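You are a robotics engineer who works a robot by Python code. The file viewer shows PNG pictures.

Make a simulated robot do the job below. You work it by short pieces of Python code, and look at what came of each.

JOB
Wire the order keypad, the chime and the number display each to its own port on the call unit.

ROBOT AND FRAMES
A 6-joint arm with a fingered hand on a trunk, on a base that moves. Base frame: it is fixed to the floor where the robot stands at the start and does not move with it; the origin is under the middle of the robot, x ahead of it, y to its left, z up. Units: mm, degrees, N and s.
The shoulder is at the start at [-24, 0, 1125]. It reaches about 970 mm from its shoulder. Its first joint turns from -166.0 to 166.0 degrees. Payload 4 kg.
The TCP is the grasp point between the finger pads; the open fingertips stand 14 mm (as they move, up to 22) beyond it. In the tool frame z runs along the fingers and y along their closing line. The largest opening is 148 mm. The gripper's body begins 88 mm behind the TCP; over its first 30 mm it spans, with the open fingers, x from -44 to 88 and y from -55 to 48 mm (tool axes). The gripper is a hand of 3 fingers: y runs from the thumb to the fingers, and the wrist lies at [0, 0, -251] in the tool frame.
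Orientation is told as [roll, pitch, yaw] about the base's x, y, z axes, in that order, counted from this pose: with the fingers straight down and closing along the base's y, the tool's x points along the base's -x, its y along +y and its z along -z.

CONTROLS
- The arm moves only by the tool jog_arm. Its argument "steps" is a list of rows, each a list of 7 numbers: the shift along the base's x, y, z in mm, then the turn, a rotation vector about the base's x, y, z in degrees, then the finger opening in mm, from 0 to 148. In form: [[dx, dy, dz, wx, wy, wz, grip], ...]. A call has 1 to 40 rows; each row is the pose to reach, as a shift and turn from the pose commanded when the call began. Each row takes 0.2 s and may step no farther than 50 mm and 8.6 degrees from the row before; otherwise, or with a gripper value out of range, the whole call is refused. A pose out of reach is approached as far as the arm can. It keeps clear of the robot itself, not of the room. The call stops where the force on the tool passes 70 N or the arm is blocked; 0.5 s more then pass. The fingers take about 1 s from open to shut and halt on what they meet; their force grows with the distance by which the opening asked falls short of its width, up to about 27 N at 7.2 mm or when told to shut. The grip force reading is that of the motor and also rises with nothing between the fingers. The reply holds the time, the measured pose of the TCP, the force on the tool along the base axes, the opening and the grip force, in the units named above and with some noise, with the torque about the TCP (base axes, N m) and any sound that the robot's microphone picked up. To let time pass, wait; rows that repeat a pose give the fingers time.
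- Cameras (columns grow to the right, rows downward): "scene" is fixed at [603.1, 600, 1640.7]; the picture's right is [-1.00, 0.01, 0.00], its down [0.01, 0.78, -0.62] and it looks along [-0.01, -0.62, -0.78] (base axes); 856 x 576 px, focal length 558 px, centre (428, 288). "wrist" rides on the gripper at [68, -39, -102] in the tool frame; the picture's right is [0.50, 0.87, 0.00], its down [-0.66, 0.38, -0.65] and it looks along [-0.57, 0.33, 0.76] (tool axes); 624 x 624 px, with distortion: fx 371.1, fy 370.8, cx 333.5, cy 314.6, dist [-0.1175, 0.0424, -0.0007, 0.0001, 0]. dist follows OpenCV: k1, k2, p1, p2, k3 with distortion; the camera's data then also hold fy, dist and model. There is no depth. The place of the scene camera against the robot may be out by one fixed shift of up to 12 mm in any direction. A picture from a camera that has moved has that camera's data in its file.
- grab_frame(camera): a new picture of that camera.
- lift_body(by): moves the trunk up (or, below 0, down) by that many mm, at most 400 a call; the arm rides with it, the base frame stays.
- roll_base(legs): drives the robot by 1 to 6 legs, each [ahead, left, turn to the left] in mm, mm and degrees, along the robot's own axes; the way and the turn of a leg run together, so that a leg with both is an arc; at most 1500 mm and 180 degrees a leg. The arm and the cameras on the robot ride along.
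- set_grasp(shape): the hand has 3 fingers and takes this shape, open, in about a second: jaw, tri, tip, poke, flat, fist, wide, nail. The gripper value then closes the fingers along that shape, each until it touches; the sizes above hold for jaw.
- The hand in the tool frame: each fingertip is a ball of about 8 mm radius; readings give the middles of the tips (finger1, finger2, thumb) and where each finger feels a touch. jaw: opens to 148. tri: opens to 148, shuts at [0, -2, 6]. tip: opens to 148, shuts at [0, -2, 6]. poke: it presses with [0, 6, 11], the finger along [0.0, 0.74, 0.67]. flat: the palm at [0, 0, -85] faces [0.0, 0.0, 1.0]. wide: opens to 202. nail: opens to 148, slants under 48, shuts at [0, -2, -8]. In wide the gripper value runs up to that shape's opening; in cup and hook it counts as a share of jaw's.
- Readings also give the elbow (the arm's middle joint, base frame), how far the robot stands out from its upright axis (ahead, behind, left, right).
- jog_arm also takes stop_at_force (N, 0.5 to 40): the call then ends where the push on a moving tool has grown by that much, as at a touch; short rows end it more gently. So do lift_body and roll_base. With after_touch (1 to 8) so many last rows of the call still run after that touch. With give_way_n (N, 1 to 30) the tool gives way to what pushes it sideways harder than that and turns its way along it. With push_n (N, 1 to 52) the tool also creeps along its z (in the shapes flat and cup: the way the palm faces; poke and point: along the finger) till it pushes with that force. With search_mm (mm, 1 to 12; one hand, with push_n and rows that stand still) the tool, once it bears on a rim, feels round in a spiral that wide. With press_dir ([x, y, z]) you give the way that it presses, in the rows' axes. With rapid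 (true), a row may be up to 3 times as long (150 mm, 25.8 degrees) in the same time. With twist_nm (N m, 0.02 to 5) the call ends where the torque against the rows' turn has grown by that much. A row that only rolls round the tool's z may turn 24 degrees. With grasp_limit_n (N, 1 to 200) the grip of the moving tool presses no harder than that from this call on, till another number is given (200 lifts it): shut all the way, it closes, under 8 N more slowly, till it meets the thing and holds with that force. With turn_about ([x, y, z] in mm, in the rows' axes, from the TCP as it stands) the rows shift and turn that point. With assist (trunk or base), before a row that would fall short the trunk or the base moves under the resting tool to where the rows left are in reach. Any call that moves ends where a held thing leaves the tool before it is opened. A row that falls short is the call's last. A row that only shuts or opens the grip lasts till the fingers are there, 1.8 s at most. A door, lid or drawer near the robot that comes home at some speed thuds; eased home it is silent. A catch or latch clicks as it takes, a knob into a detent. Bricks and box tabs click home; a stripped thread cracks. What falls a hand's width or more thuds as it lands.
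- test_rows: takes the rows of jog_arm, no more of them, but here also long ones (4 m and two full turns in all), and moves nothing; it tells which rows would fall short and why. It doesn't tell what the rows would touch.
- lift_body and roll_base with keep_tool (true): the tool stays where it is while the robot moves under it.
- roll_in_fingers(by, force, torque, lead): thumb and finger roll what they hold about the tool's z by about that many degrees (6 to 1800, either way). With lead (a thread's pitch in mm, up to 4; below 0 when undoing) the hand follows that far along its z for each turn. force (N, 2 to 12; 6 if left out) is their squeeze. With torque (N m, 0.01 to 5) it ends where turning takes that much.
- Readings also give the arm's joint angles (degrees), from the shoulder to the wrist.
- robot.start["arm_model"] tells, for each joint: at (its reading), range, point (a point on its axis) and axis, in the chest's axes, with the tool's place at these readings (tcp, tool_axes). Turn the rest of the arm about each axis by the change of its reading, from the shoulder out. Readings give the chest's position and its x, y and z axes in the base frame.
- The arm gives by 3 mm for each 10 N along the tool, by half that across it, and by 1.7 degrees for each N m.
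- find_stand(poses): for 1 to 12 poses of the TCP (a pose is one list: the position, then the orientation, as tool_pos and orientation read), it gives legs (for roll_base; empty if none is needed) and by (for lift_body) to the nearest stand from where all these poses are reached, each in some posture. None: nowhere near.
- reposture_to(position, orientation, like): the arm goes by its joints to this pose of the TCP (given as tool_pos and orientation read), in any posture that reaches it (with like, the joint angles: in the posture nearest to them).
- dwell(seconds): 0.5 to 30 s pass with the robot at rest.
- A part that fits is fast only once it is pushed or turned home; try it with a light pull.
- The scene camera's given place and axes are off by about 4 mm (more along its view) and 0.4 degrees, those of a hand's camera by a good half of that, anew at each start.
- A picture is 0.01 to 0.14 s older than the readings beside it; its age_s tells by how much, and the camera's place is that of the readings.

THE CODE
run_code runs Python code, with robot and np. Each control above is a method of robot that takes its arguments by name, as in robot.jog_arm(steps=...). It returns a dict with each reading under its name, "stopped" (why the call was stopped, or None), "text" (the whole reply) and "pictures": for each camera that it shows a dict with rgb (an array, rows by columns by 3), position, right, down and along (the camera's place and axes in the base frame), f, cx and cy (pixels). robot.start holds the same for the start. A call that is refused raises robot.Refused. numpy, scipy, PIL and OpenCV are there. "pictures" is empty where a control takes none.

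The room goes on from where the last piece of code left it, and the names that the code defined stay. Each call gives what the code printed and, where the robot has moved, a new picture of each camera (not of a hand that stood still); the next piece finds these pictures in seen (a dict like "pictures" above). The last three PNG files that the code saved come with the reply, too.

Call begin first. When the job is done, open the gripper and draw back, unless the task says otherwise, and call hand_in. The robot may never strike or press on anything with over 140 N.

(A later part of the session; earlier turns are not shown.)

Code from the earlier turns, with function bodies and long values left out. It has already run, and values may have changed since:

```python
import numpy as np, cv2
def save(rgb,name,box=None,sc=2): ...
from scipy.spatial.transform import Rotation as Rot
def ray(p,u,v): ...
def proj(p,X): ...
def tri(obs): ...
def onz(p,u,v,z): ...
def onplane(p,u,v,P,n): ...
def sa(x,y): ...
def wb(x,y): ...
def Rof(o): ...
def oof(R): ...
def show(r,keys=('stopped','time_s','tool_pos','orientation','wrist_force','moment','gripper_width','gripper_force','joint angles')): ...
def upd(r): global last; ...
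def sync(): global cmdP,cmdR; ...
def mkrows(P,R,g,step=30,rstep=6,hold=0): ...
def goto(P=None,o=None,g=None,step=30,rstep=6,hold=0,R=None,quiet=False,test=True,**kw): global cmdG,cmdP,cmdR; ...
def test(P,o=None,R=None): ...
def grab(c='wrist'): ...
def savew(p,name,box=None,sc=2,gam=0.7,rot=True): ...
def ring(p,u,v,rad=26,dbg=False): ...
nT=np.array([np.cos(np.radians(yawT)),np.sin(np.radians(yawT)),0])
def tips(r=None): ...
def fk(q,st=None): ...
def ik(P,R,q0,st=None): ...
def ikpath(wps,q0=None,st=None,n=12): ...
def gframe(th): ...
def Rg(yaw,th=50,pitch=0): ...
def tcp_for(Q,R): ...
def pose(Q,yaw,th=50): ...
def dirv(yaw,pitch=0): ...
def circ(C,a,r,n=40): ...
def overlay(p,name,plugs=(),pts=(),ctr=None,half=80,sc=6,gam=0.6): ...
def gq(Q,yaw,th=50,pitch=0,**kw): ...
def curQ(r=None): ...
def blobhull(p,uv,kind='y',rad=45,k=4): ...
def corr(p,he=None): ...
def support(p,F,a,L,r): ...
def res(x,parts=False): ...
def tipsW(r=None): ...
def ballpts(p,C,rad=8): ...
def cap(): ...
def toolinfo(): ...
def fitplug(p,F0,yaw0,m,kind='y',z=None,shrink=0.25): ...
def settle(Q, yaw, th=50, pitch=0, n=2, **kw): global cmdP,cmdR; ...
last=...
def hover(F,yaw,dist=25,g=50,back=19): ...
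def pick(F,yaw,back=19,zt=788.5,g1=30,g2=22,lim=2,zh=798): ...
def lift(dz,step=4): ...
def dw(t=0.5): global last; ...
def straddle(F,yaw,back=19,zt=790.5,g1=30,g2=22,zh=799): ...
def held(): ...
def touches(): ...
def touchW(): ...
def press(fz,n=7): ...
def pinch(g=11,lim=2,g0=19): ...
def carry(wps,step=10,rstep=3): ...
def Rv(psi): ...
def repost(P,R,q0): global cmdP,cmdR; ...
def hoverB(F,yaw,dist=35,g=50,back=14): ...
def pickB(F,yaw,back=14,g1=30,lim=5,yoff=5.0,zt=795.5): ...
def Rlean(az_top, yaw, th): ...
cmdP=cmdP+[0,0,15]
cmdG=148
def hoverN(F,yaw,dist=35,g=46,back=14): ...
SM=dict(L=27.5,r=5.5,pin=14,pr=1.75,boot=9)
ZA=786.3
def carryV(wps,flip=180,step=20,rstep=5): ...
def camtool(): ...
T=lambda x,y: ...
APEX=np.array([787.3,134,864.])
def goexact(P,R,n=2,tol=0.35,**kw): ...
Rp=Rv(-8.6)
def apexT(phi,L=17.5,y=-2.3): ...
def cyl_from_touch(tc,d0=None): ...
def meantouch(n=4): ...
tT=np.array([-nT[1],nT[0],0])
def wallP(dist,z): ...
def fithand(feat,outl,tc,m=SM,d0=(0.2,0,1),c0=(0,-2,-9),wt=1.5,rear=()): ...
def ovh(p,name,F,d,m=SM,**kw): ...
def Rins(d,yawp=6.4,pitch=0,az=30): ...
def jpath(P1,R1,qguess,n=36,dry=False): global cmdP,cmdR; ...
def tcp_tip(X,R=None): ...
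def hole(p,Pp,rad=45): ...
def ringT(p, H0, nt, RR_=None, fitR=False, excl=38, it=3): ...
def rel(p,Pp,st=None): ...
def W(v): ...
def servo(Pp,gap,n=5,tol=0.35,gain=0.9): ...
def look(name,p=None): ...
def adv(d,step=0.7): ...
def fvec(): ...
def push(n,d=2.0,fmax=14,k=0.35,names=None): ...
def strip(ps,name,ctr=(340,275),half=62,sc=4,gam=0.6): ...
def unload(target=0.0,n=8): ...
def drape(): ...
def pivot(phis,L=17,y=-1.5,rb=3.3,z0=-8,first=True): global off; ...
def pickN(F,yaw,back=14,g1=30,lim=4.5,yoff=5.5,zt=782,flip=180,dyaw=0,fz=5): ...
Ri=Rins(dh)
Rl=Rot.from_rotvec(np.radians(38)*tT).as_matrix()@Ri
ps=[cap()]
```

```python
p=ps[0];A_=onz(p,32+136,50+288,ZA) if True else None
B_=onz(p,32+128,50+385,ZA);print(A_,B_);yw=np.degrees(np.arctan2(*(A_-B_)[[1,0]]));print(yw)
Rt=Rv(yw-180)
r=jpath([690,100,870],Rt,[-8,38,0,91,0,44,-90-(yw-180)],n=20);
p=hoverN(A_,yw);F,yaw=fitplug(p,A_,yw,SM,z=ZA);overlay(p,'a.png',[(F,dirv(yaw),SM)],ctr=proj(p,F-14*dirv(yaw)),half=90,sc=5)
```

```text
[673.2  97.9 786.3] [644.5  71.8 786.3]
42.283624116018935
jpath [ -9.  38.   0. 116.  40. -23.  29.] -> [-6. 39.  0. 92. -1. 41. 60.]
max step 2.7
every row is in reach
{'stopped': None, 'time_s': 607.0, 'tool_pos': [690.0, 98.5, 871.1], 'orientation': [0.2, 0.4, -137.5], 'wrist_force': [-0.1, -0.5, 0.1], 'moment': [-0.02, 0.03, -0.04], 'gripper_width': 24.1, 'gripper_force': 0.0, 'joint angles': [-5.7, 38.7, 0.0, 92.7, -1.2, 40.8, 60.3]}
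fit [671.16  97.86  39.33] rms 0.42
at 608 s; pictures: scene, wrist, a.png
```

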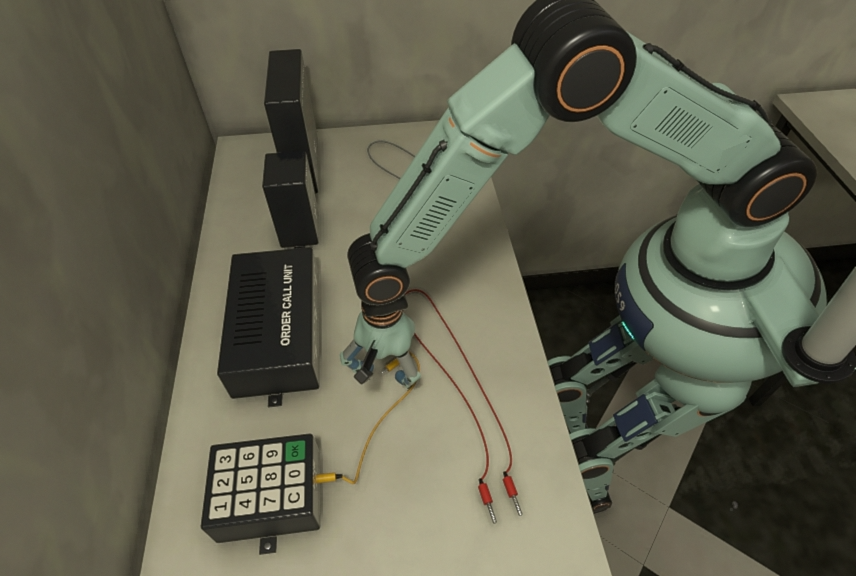

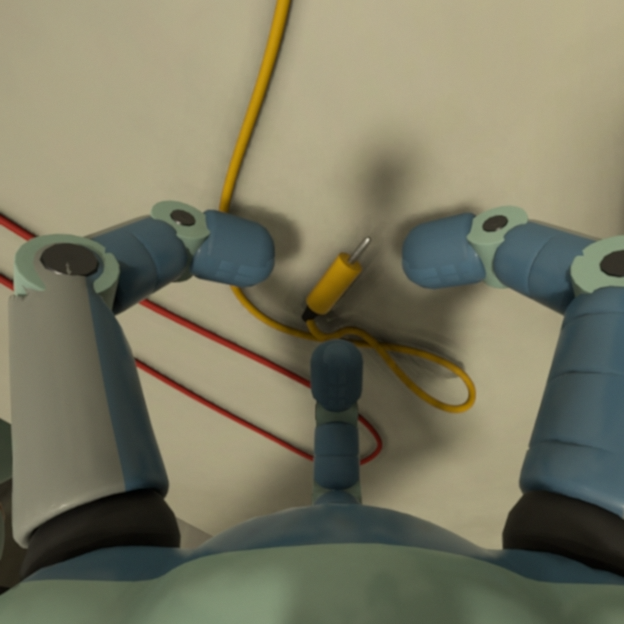

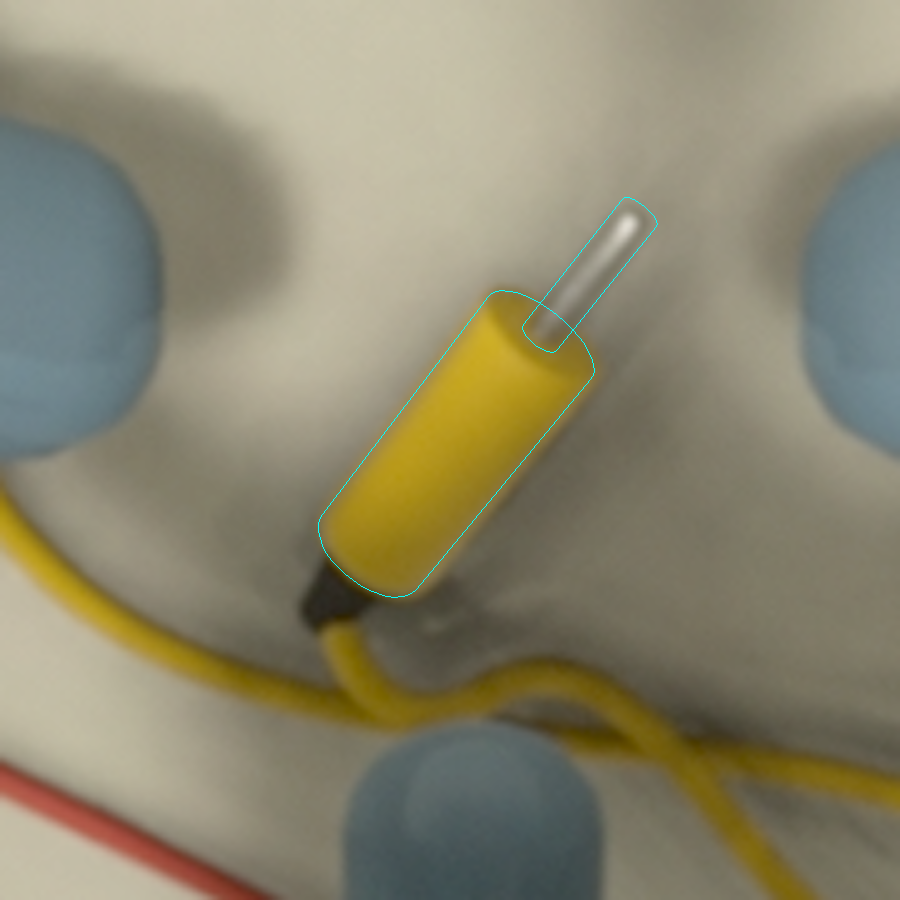

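```python
R=Rv(yaw-180);P=F-14*dirv(yaw)+R[:,1]*5.5;P[2]=782
for uv in [(315,330),(330,338),(345,331),(360,333),(375,343),(300,334),(270,322),(245,300),(230,270)]:
    print(uv,(R.T@(onz(p,*uv,782.5)-P))[:2].round(1))
print([l for l in last['text'].split('\n') if 'tip' in l])
```

```text
(315, 330) [-30.5   4.2]
(330, 338) [-31.1  13.5]
(345, 331) [-22.9  17.2]
(360, 333) [-19.9  24.3]
(375, 343) [-21.6  35. ]
(300, 334) [-37.   -0.8]
(270, 322) [-37.8 -17.3]
(245, 300) [-31.8 -33.4]
(230, 270) [-19.7 -46. ]
['fingertips: [[26.7, 15.8, -7.5], [-25.6, 15.2, -7.3], [0.0, -31.3, -8.6]]']
at 608 s; pictures: none, as the robot has not moved
```

```python
p0=pickN(F,yaw,back=14,g1=27,lim=4.5,yoff=5)
p1=cap()
goto(cmdP+[0,0,12],step=3,hold=2,quiet=True);print(tips(),touches())
goto(cmdP+[0,0,15],step=6,hold=2,quiet=True);print(tips(),touches())
strip([p0,p1,cap()],'a.png',ctr=(335,290),half=100,sc=3)
```

```text
err [1.8  0.22 0.4 ]
[663.5, 85.1, 786.6] w 26.0 F 0.0 r [20.8 20.8 20.7] z [-8.9 -7.6 -7.8] [0.09, 0.33, 0.51]
[664.6, 84.3, 781.0] w 26.5 F 0.0 r [20.8 21.1 20.7] z [-8.9 -7.5 -7.8] [0.16, -0.26, 4.4] [None, None, None]
[663.0, 84.9, 779.1] w 18.0 F 4.2 r [12.5 16.4 16.3] z [ -9.7 -10.6  -9.4] [-0.42, -2.06, 4.58] [[8.1, 2.7, -7.5], [-12.3, 2.1, -5.4], [0.9, -10.0, -6.4]]
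[663.3, 84.7, 778.7] w 18.5 F 4.6 r [12.5 16.2 16.3] z [ -9.7 -10.1  -9.4] [-1.6, -2.78, 7.84] [[7.5, 3.0, -6.8], [-12.7, 1.8, -6.5], [0.4, -9.9, -7.4]]
w 16.1 F 3.0 r [12.8 15.6 16.3] z [-9.1 -9.7 -9.4] [[7.1, 2.7, -7.1], [-10.8, 0.9, -5.0], [-0.2, -10.3, -7.2]]
w 16.1 F 2.9 r [12.8 15.6 16.3] z [-9.1 -9.7 -9.4] [[7.4, 1.6, -6.8], [-12.9, 0.7, -4.6], [-0.1, -10.1, -6.6]]
at 625 s; pictures: scene, wrist, a.png
```

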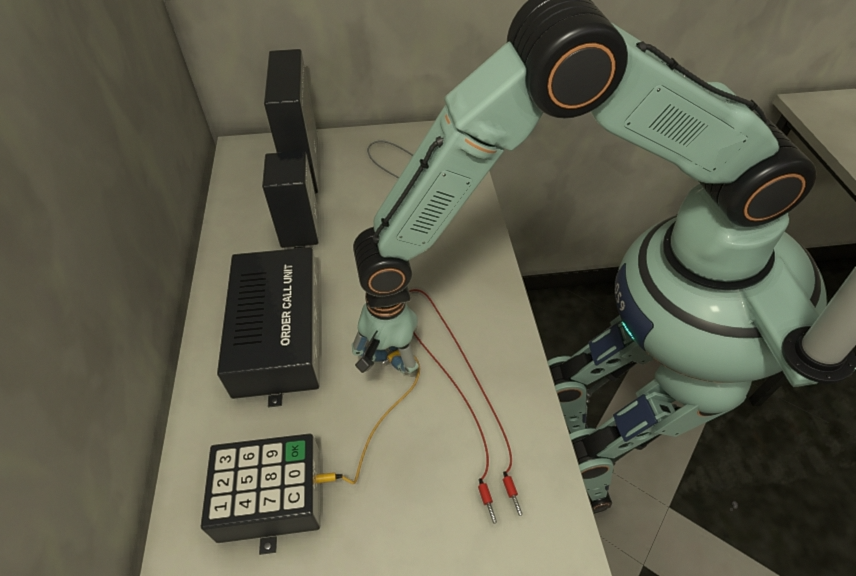

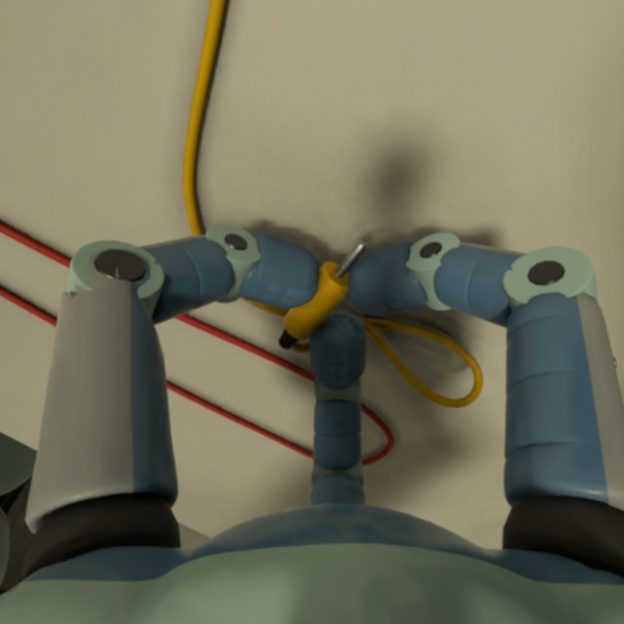

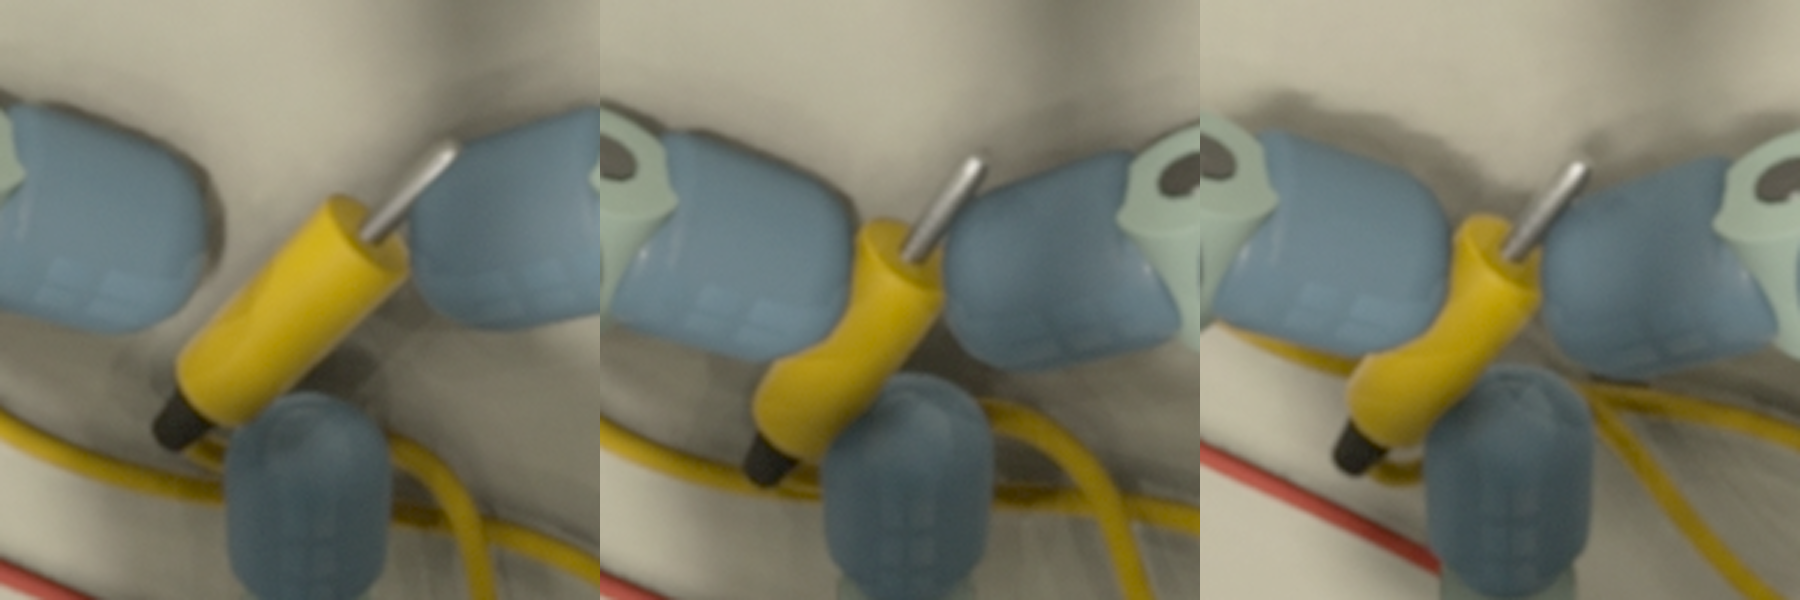

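```python
ok=carryV([([680,110,797],65),([690,150,795],95)],step=8,rstep=4)
goto([690,150,786],step=3,hold=3,quiet=True);press(2,n=8);print(last['tool_pos'],last['mean force'],touches())
goto(g=30,hold=4,quiet=True);goto(cmdP+[0,0,15],step=5,g=36,hold=1,quiet=True)
F0=np.array([690,150,ZA])+12*dirv(95)-Rv(95-180)[:,1]*4.5
p=hoverN(F0,95);F,yaw=fitplug(p,F0,95,SM,z=ZA);overlay(p,'a.png',[(F,dirv(yaw),SM)],ctr=proj(p,F-14*dirv(yaw)),half=90,sc=5)
```

```text
[677.6, 109.1, 799.0] w 16.1 F 3.0 r [12.8 15.6 16.3] z [-9.1 -9.7 -9.4] [-7.0, 46.1, 0.0, 93.2, -2.0, 33.2, 39.8] None [0.3, -0.5, 0.3]
[684.7, 140.6, 795.6] w 1.4 F 0.1 r [ 7.4 11.7  9.3] z [-6.8 -7.8 -7.9] [-9.7, 47.8, 0.0, 89.5, -2.0, 35.1, 19.4] stopped in row 8: the held thing left the tool; the commanded pose is now the measured one [0.8, 0.6, 0.4]
LOST/STOP
[690.3, 151.5, 786.2] [0.51, 0.47, 2.47] [None, None, None]
fit [684.32 140.62  65.87] rms 0.35
at 635 s; pictures: scene, wrist, a.png
```

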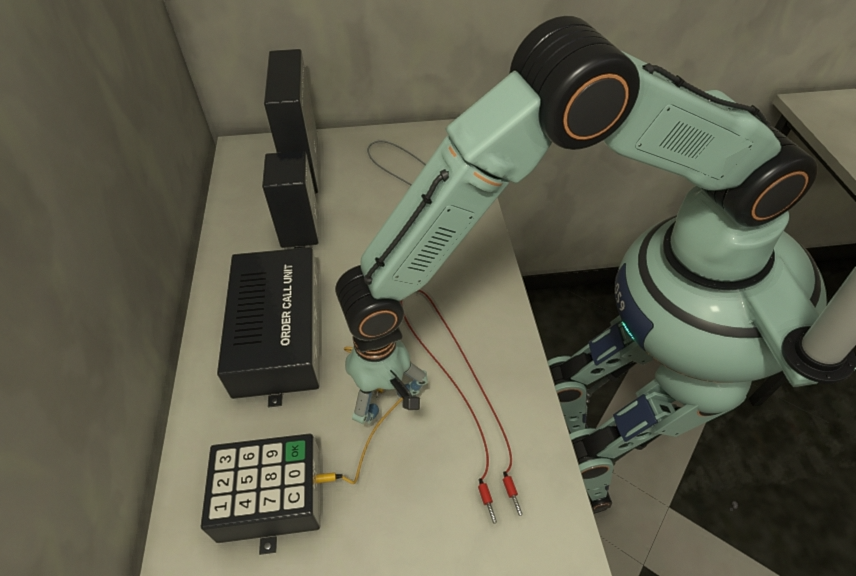

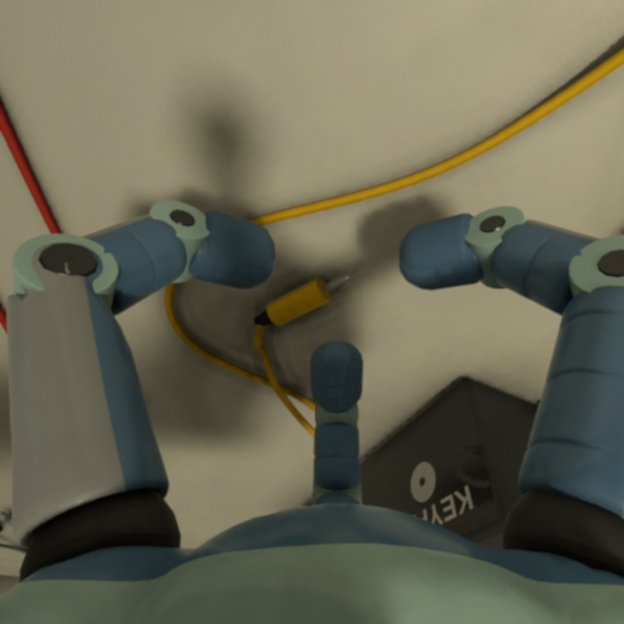

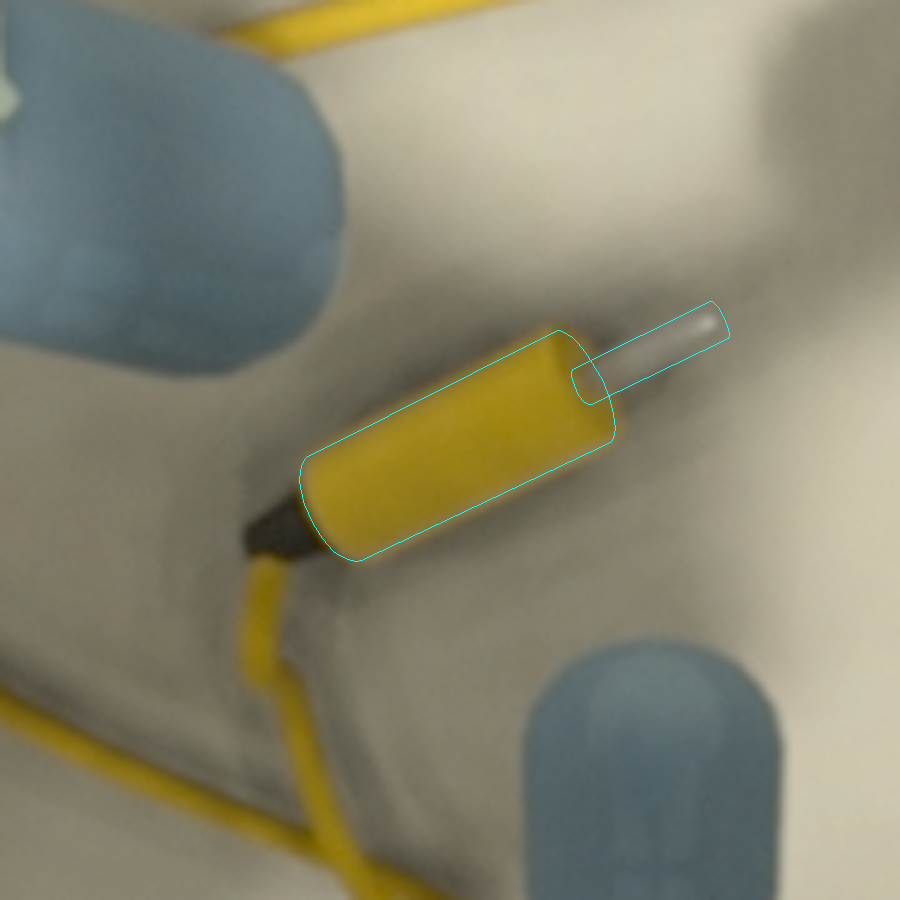

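```python
p=hoverN(F,yaw);F,yaw=fitplug(p,F,yaw,SM,z=ZA)
p0=pickN(F,yaw,back=14,g1=30,lim=4.5,yoff=5.5)
p1=cap()
goto(cmdP+[0,0,12],step=3,hold=2,quiet=True);print(tips(),touches())
print(meantouch(2))
strip([p0,p1,cap()],'a.png',ctr=(335,290),half=100,sc=3)
```

```text
fit [685.16 141.33  65.28] rms 0.65
err [-1.29 -0.18 -0.4 ]
[683.7, 126.9, 786.5] w 30.1 F 0.1 r [23.8 23.8 23.1] z [-8.8 -8.4 -8.1] [0.2, 0.27, -0.22]
[684.0, 126.6, 779.1] w 30.4 F 0.1 r [23.3 23.8 23.1] z [-7.8 -8.4 -8.1] [-0.14, 0.13, 5.21] [array([700.8, 138.2, 780. ]), array([685.7, 108.1, 779.8]), array([663.5, 136.2, 778.6])]
[683.8, 126.9, 779.3] w 17.4 F 4.1 r [12.7 12.9 16.5] z [-10.2 -10.2  -8.4] [-0.14, 0.16, 6.07] [[10.6, 4.3, -6.6], [-11.7, 4.4, -6.2], [0.7, -13.1, -5.0]]
[683.9, 126.9, 779.4] w 16.9 F 4.6 r [13.2 13.3 16.5] z [-10.  -10.   -8.4] [-0.27, -0.1, 7.75] [[10.9, 2.6, -6.3], [-12.4, 2.5, -6.4], [-0.3, -13.1, -6.5]]
w 14.2 F 4.2 r [12.8 12.5 16.3] z [-8.5 -8.4 -7.9] [[9.9, 0.9, -7.0], [-10.7, 0.8, -7.1], [-0.3, -10.6, -6.9]]
[[ 10.2    0.75  -6.7 ]
 [-10.15   1.3   -7.2 ]
 [  0.25  -9.7   -6.6 ]]
at 655 s; pictures: scene, wrist, a.png
```

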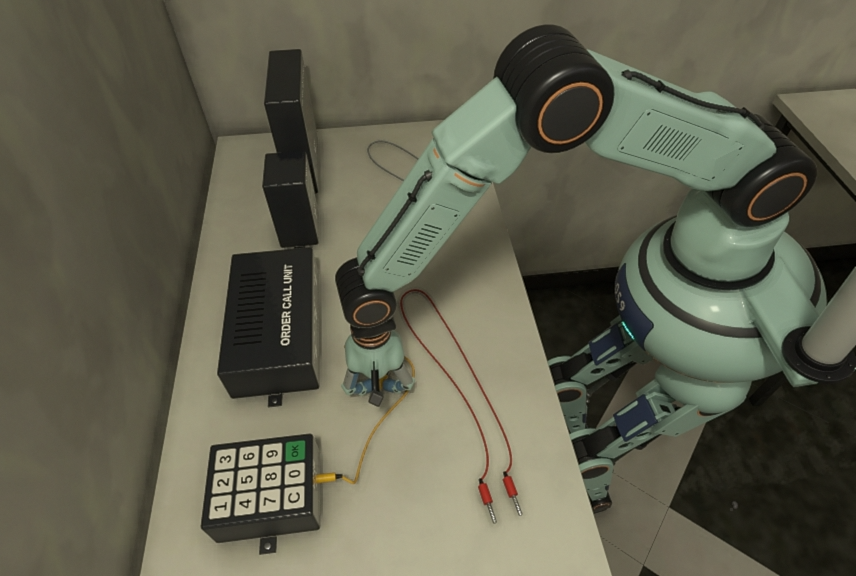

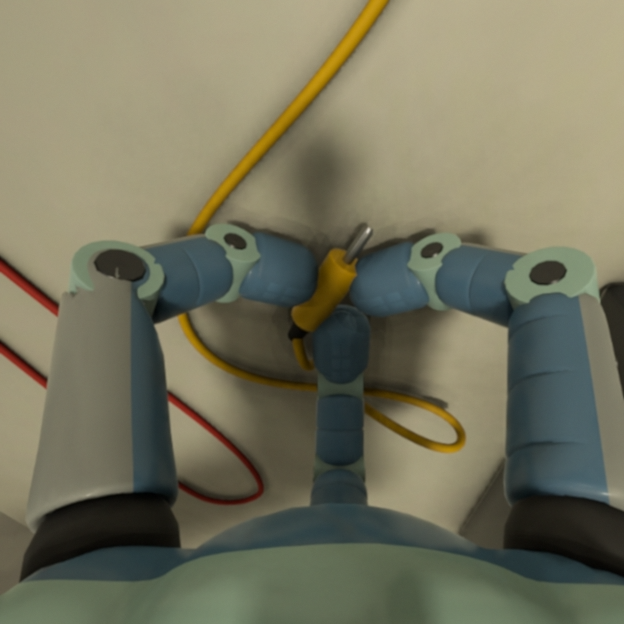

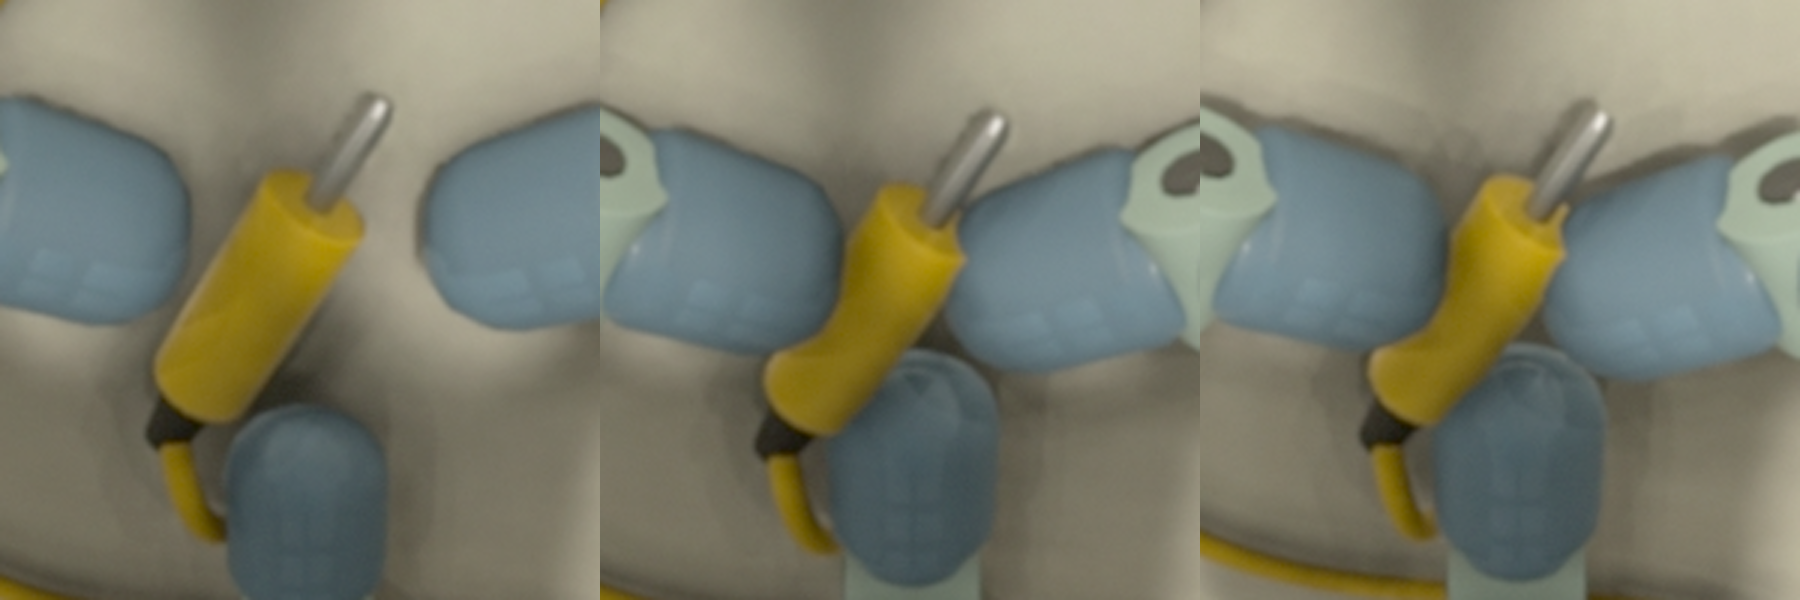

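```python
goto(cmdP+[0,0,-9],step=3,hold=3,quiet=True);print(last['tool_pos'],last['mean force'],tips(),touches())
for i in range(7):
    goto(cmdP+[0,0,-1],hold=3,quiet=True);print(last['tool_pos'],last['mean force'],tips(),touches())
    if last['mean force'][2]>12:break
p1=cap()
goto(cmdP+[0,0,14],step=2,hold=2,quiet=True);print(tips(),touches())
print(meantouch(2))
strip([p1,cap()],'a.png',ctr=(335,290),half=100,sc=3)
```

```text
[684.0, 126.9, 778.6] [1.26, -0.03, 2.19] w 14.2 F 4.7 r [12.9 12.5 16.3] z [ -9.  -10.7  -7.9] [[9.6, 2.0, -7.1], [-10.7, 1.8, -7.6], [0.2, -11.2, -7.3]]
[684.2, 127.0, 778.3] [0.34, -0.04, 4.16] w 14.8 F 4.7 r [13.3 12.5 16.3] z [-10.  -10.7  -7.9] [[10.0, 1.8, -7.6], [-10.2, 1.8, -7.5], [0.3, -10.6, -6.3]]
[684.4, 127.6, 778.8] [-0.35, 0.04, 6.65] w 14.7 F 4.5 r [13.3 12.5 16. ] z [-10.  -10.7  -8.5] [[9.8, 1.5, -7.8], [-9.9, 1.7, -8.2], [0.1, -12.2, -6.0]]
[684.6, 127.4, 778.6] [-0.33, 0.26, 6.94] w 15.1 F 4.5 r [13.3 12.5 16. ] z [-10.  -10.7  -8.5] [[9.6, 2.3, -8.0], [-10.0, 2.0, -7.8], [0.8, -11.8, -6.0]]
[684.9, 126.7, 777.1] [0.93, 0.35, 9.37] w 15.2 F 5.4 r [13.3 12.5 15.3] z [-10.  -10.7  -8.8] [[9.6, 2.4, -8.4], [-9.8, 2.2, -8.4], [0.6, -11.7, -5.7]]
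[684.8, 126.8, 776.8] [0.65, -0.14, 11.81] w 15.8 F 4.2 r [13.3 12.5 15.2] z [-10.  -10.7 -10.1] [[10.2, 2.3, -8.6], [-9.9, 3.0, -7.8], [0.1, -12.0, -5.8]]
[684.7, 126.9, 776.6] [0.89, -0.01, 13.86] w 16.0 F 4.2 r [13.3 12.5 15.2] z [-10.  -10.7 -10.1] [[9.9, 3.7, -6.8], [-10.1, 3.9, -7.3], [-0.2, -11.6, -6.3]]
w 14.0 F 4.5 r [13.5 13.2 15.9] z [-9.3 -9.  -7.9] [[9.9, 0.5, -6.6], [-9.8, 1.9, -8.1], [0.6, -9.8, -6.7]]
[[ 10.     1.15  -7.05]
 [-10.1    2.1   -8.1 ]
 [  0.   -10.05  -6.95]]
at 664 s; pictures: scene, wrist, a.png
```

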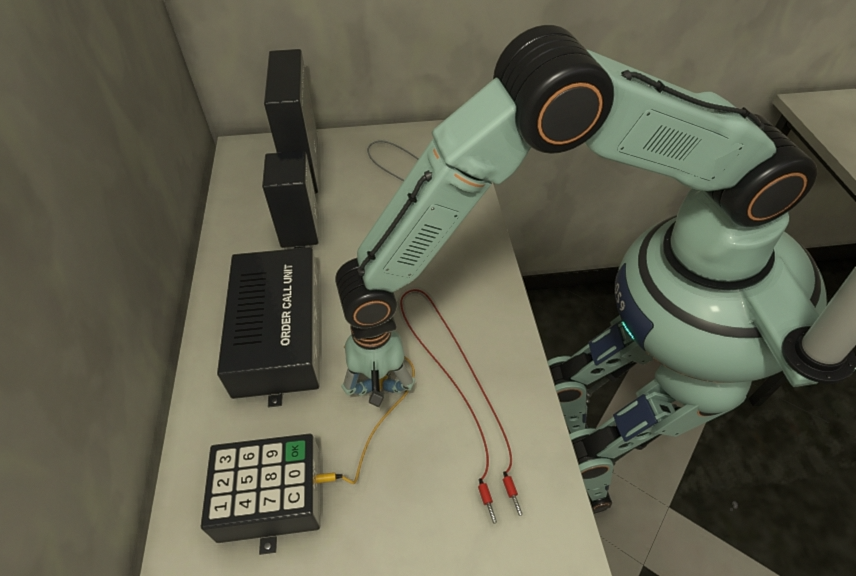

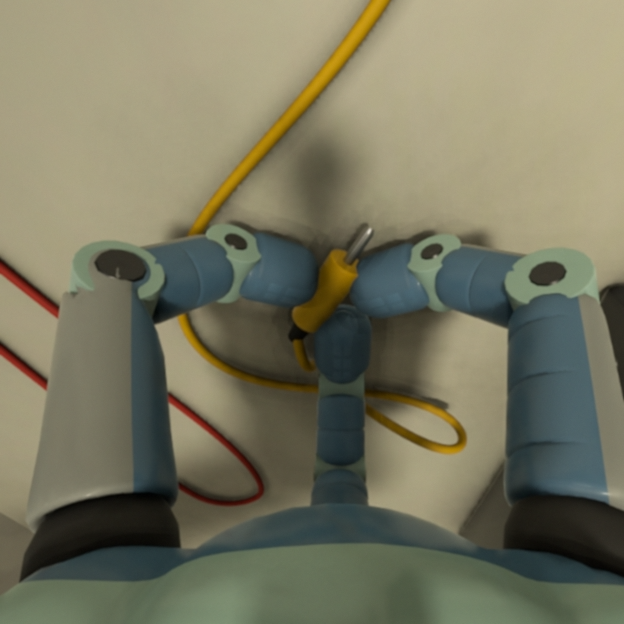

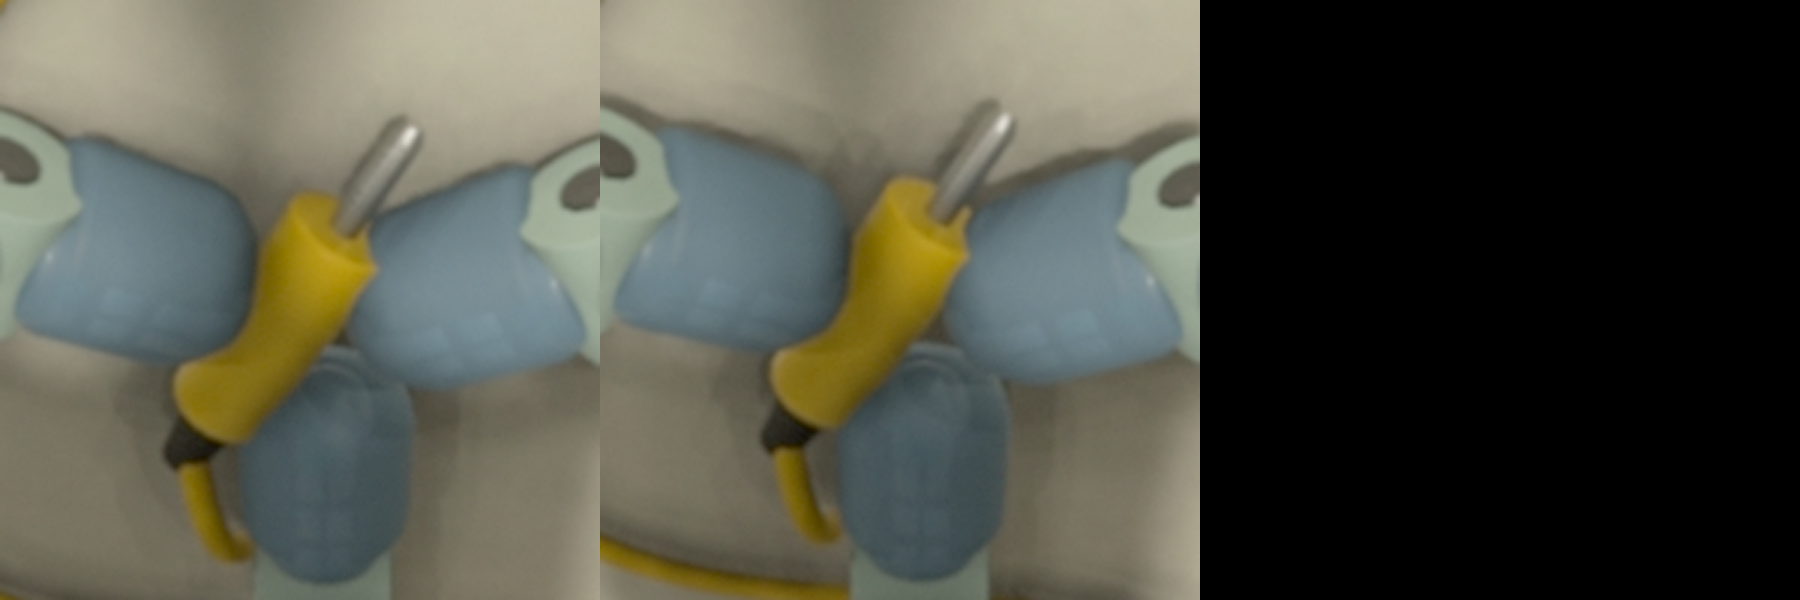

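```python
pa=cap()
for i in range(3):
    dw(2.5);print(tips(),touches())
pb=cap();strip([pa,pb],'a.png',ctr=(335,280),half=70,sc=4)
print(np.abs(pa['rgb'].astype(int)-pb['rgb'])[220:340,290:380].mean())
```

```text
w 14.0 F 4.0 r [13.5 13.2 15.9] z [-9.3 -9.  -7.9] [[10.4, 1.2, -7.0], [-10.9, 2.7, -8.0], [-0.4, -9.4, -6.5]]
w 14.0 F 4.4 r [13.5 13.2 15.9] z [-9.3 -9.  -7.9] [[9.6, 1.5, -7.3], [-10.3, 2.1, -8.6], [1.0, -9.9, -7.3]]
w 14.0 F 4.2 r [13.5 13.2 15.9] z [-9.3 -9.  -7.9] [[10.0, 1.1, -7.4], [-9.7, 2.0, -8.1], [0.7, -10.3, -7.0]]
3.3275
at 672 s; pictures: scene, wrist, a.png
```

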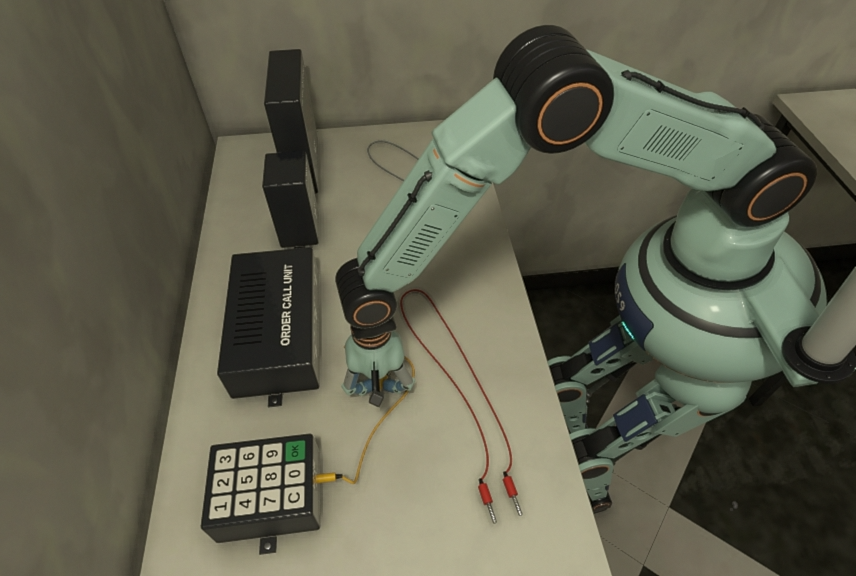

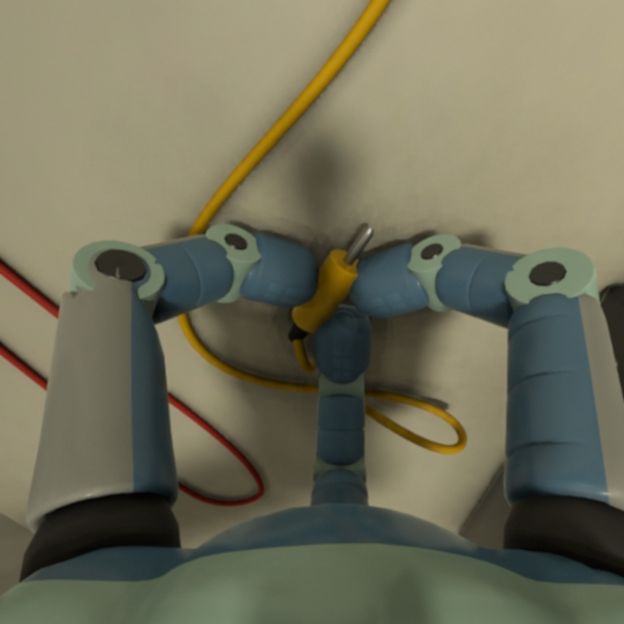

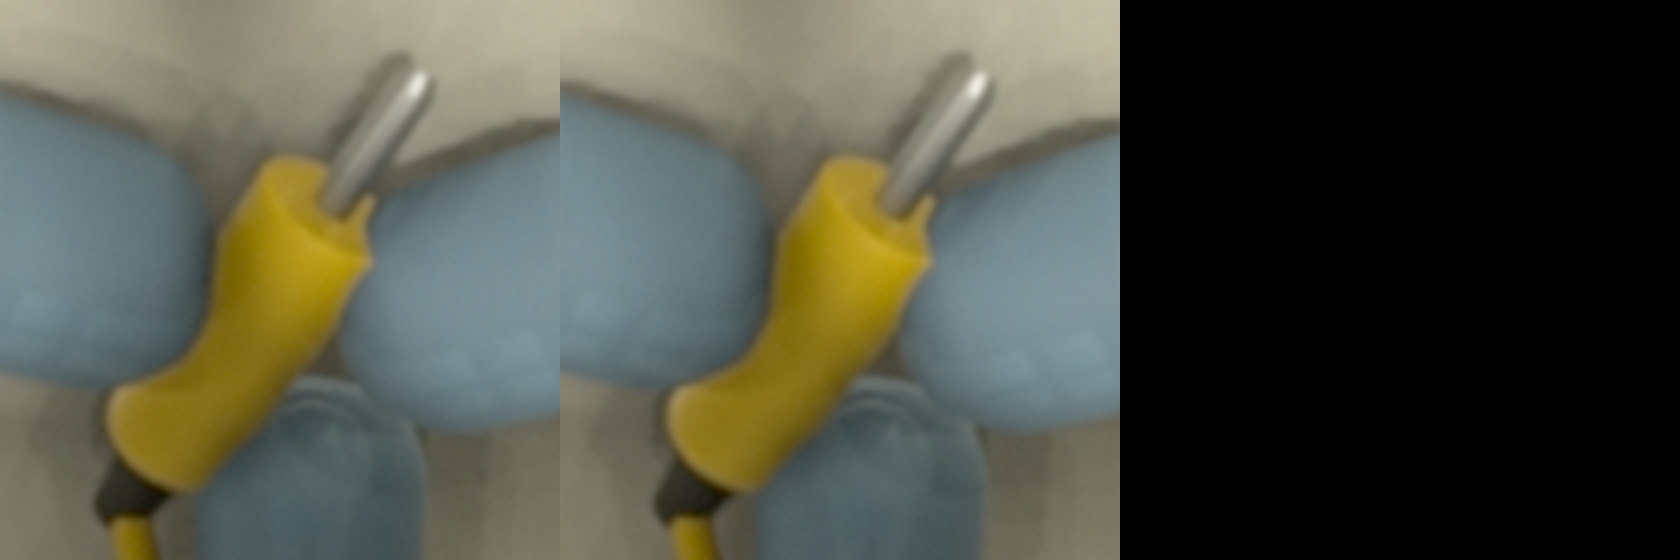

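```python
ok=carryV([([695,150,800],110),([710,180,803],171.4),([740,175,882],171.4),([760,155,884],171.4)],step=12,rstep=4)
print(touches());p=cap();overlay(p,'a.png',pts=[APEX],ctr=(335,310),half=120,sc=4)
```

```text
[696.9, 150.8, 800.7] w 14.0 F 4.6 r [13.5 13.2 15.9] z [-9.3 -9.  -7.9] [-10.5, 48.9, 0.0, 85.9, -2.5, 38.1, -1.2] None [0.4, 0.9, 0.3]
[712.4, 180.3, 803.2] w 13.9 F 4.4 r [13.5 13.2 15.9] z [-9.3 -9.  -7.9] [-12.9, 51.3, 0.0, 79.8, -3.0, 41.7, -60.2] None [-0.9, 0.3, 0.5]
[740.9, 175.4, 884.0] w 13.9 F 4.7 r [12.5 13.3 15.9] z [-10.2 -10.2  -7.9] [-11.7, 46.8, 0.0, 73.1, -2.3, 52.8, -62.1] None [0.4, -0.1, -0.5]
[762.3, 155.1, 885.4] w 13.9 F 4.4 r [12.5 13.3 15.9] z [-10.2 -10.2  -7.9] [-9.4, 48.8, 0.0, 68.5, -1.8, 55.4, -64.7] None [-0.1, 0.4, 1.0]
[[10.3, 1.1, -6.9], [-9.6, 1.3, -6.8], [0.5, -9.8, -6.7]]
at 681 s; pictures: scene, wrist, a.png
```

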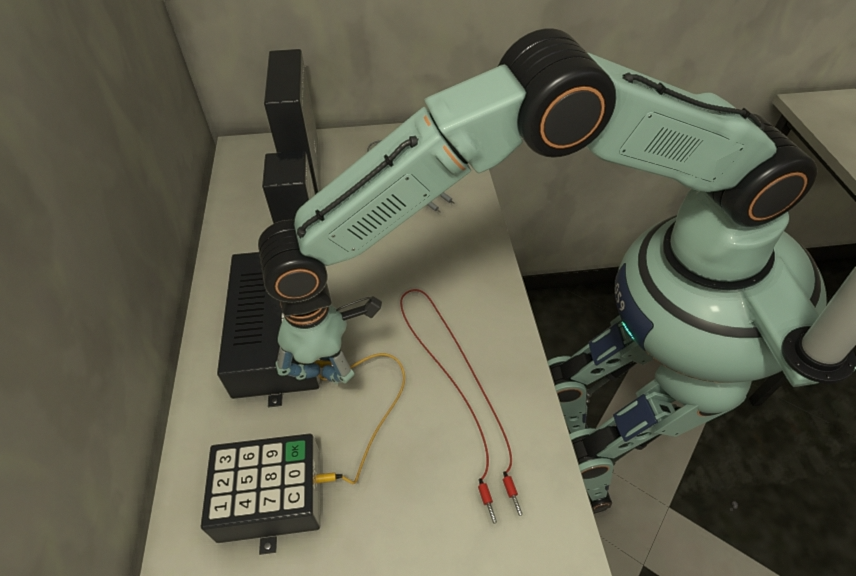

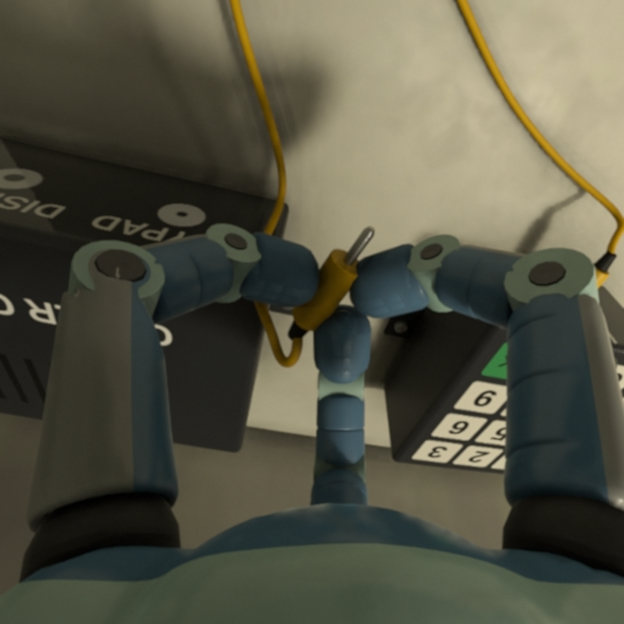

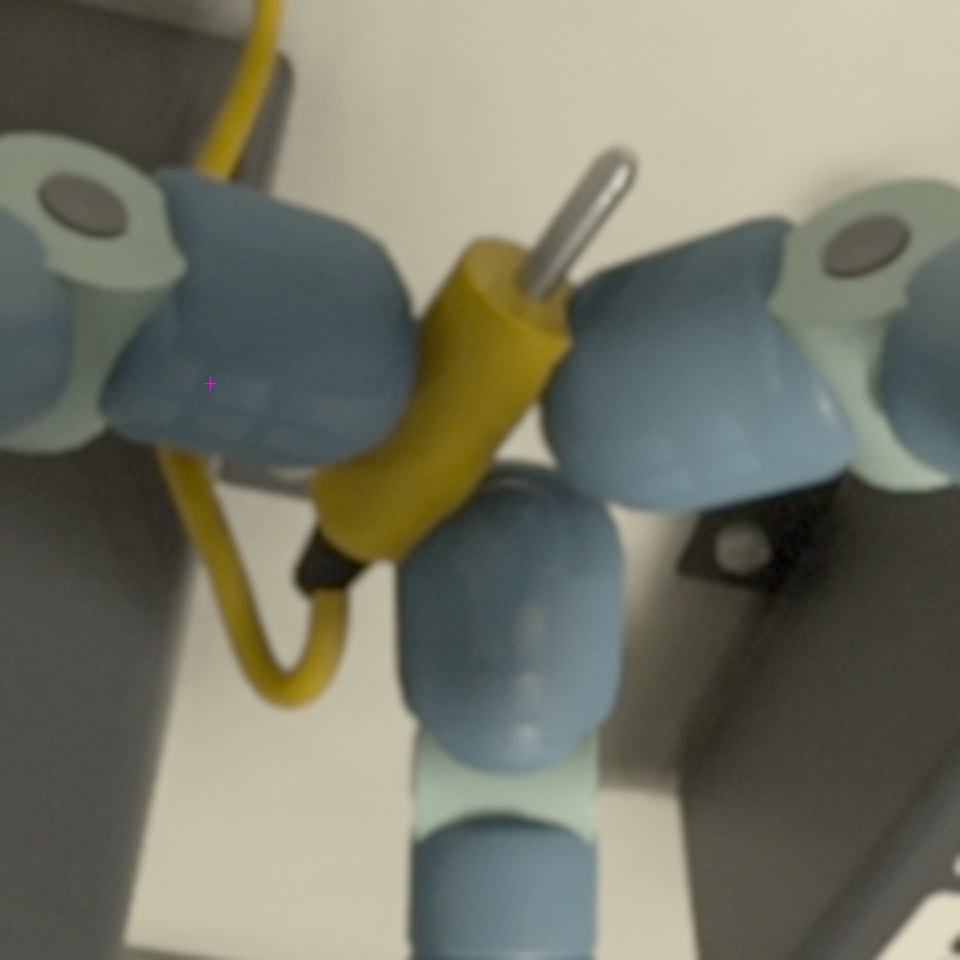

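```python
def aT(phi,L=17,y=-1.5,rb=3.3,z0=-7):
    f=np.radians(phi);return np.array([-L*np.cos(f)-rb*np.sin(f),y,z0+rb*np.cos(f)-L*np.sin(f)])
Pa=APEX-Rp@aT(0,y=-3);print(Pa)
goexact(Pa+[0,0,18],Rp,step=5);off=cmdP-np.array(last['tool_pos']);print(off,tips(),touches());ps=[cap()]
for h in [12,8,4,1]:
    goto(Pa+off+[0,0,h],step=1.5,hold=3,quiet=True);print(h,last['tool_pos'],last['mean force'],tips(),touches());ps.append(cap())
    if last['gripper_width']<12.5 or np.linalg.norm(last['mean force'])>2.5:break
strip(ps,'a.png',ctr=(330,290),half=90,sc=3)
```

```text
[770.94 139.51 862.6 ]
[-1.38 -2.17 -0.9 ] w 13.9 F 4.3 r [13.1 13.3 15.9] z [ -9.1 -10.2  -7.9] [[10.7, 0.8, -7.2], [-10.3, 1.6, -7.3], [0.1, -10.3, -6.9]]
12 [772.3, 135.9, 874.5] [0.03, -0.04, 0.12] w 13.9 F 4.1 r [13.1 13.3 15.9] z [ -9.1 -10.2  -7.9] [[9.6, 0.5, -6.6], [-10.3, 0.5, -7.0], [0.3, -10.4, -6.8]]
8 [771.0, 136.2, 870.1] [0.04, 0.01, -0.05] w 13.9 F 4.4 r [13.1 13.3 15.9] z [ -9.1 -10.2  -7.9] [[10.4, 0.8, -6.6], [-10.0, 1.1, -6.3], [-0.2, -10.5, -6.6]]
4 [771.3, 136.6, 866.3] [0.23, 0.07, -0.03] w 13.9 F 4.5 r [13.1 13.3 15.9] z [ -9.1 -10.2  -7.9] [[10.3, 1.2, -7.4], [-10.3, 1.1, -7.5], [-0.2, -10.1, -7.3]]
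1 [771.6, 137.4, 863.4] [0.6, 0.93, -0.23] w 13.9 F 5.6 r [13.1 13.3 15.9] z [ -9.1 -10.2  -7.9] [[10.1, 0.6, -6.6], [-10.2, 0.7, -7.7], [0.4, -9.7, -7.3]]
at 689 s; pictures: scene, wrist, a.png
```

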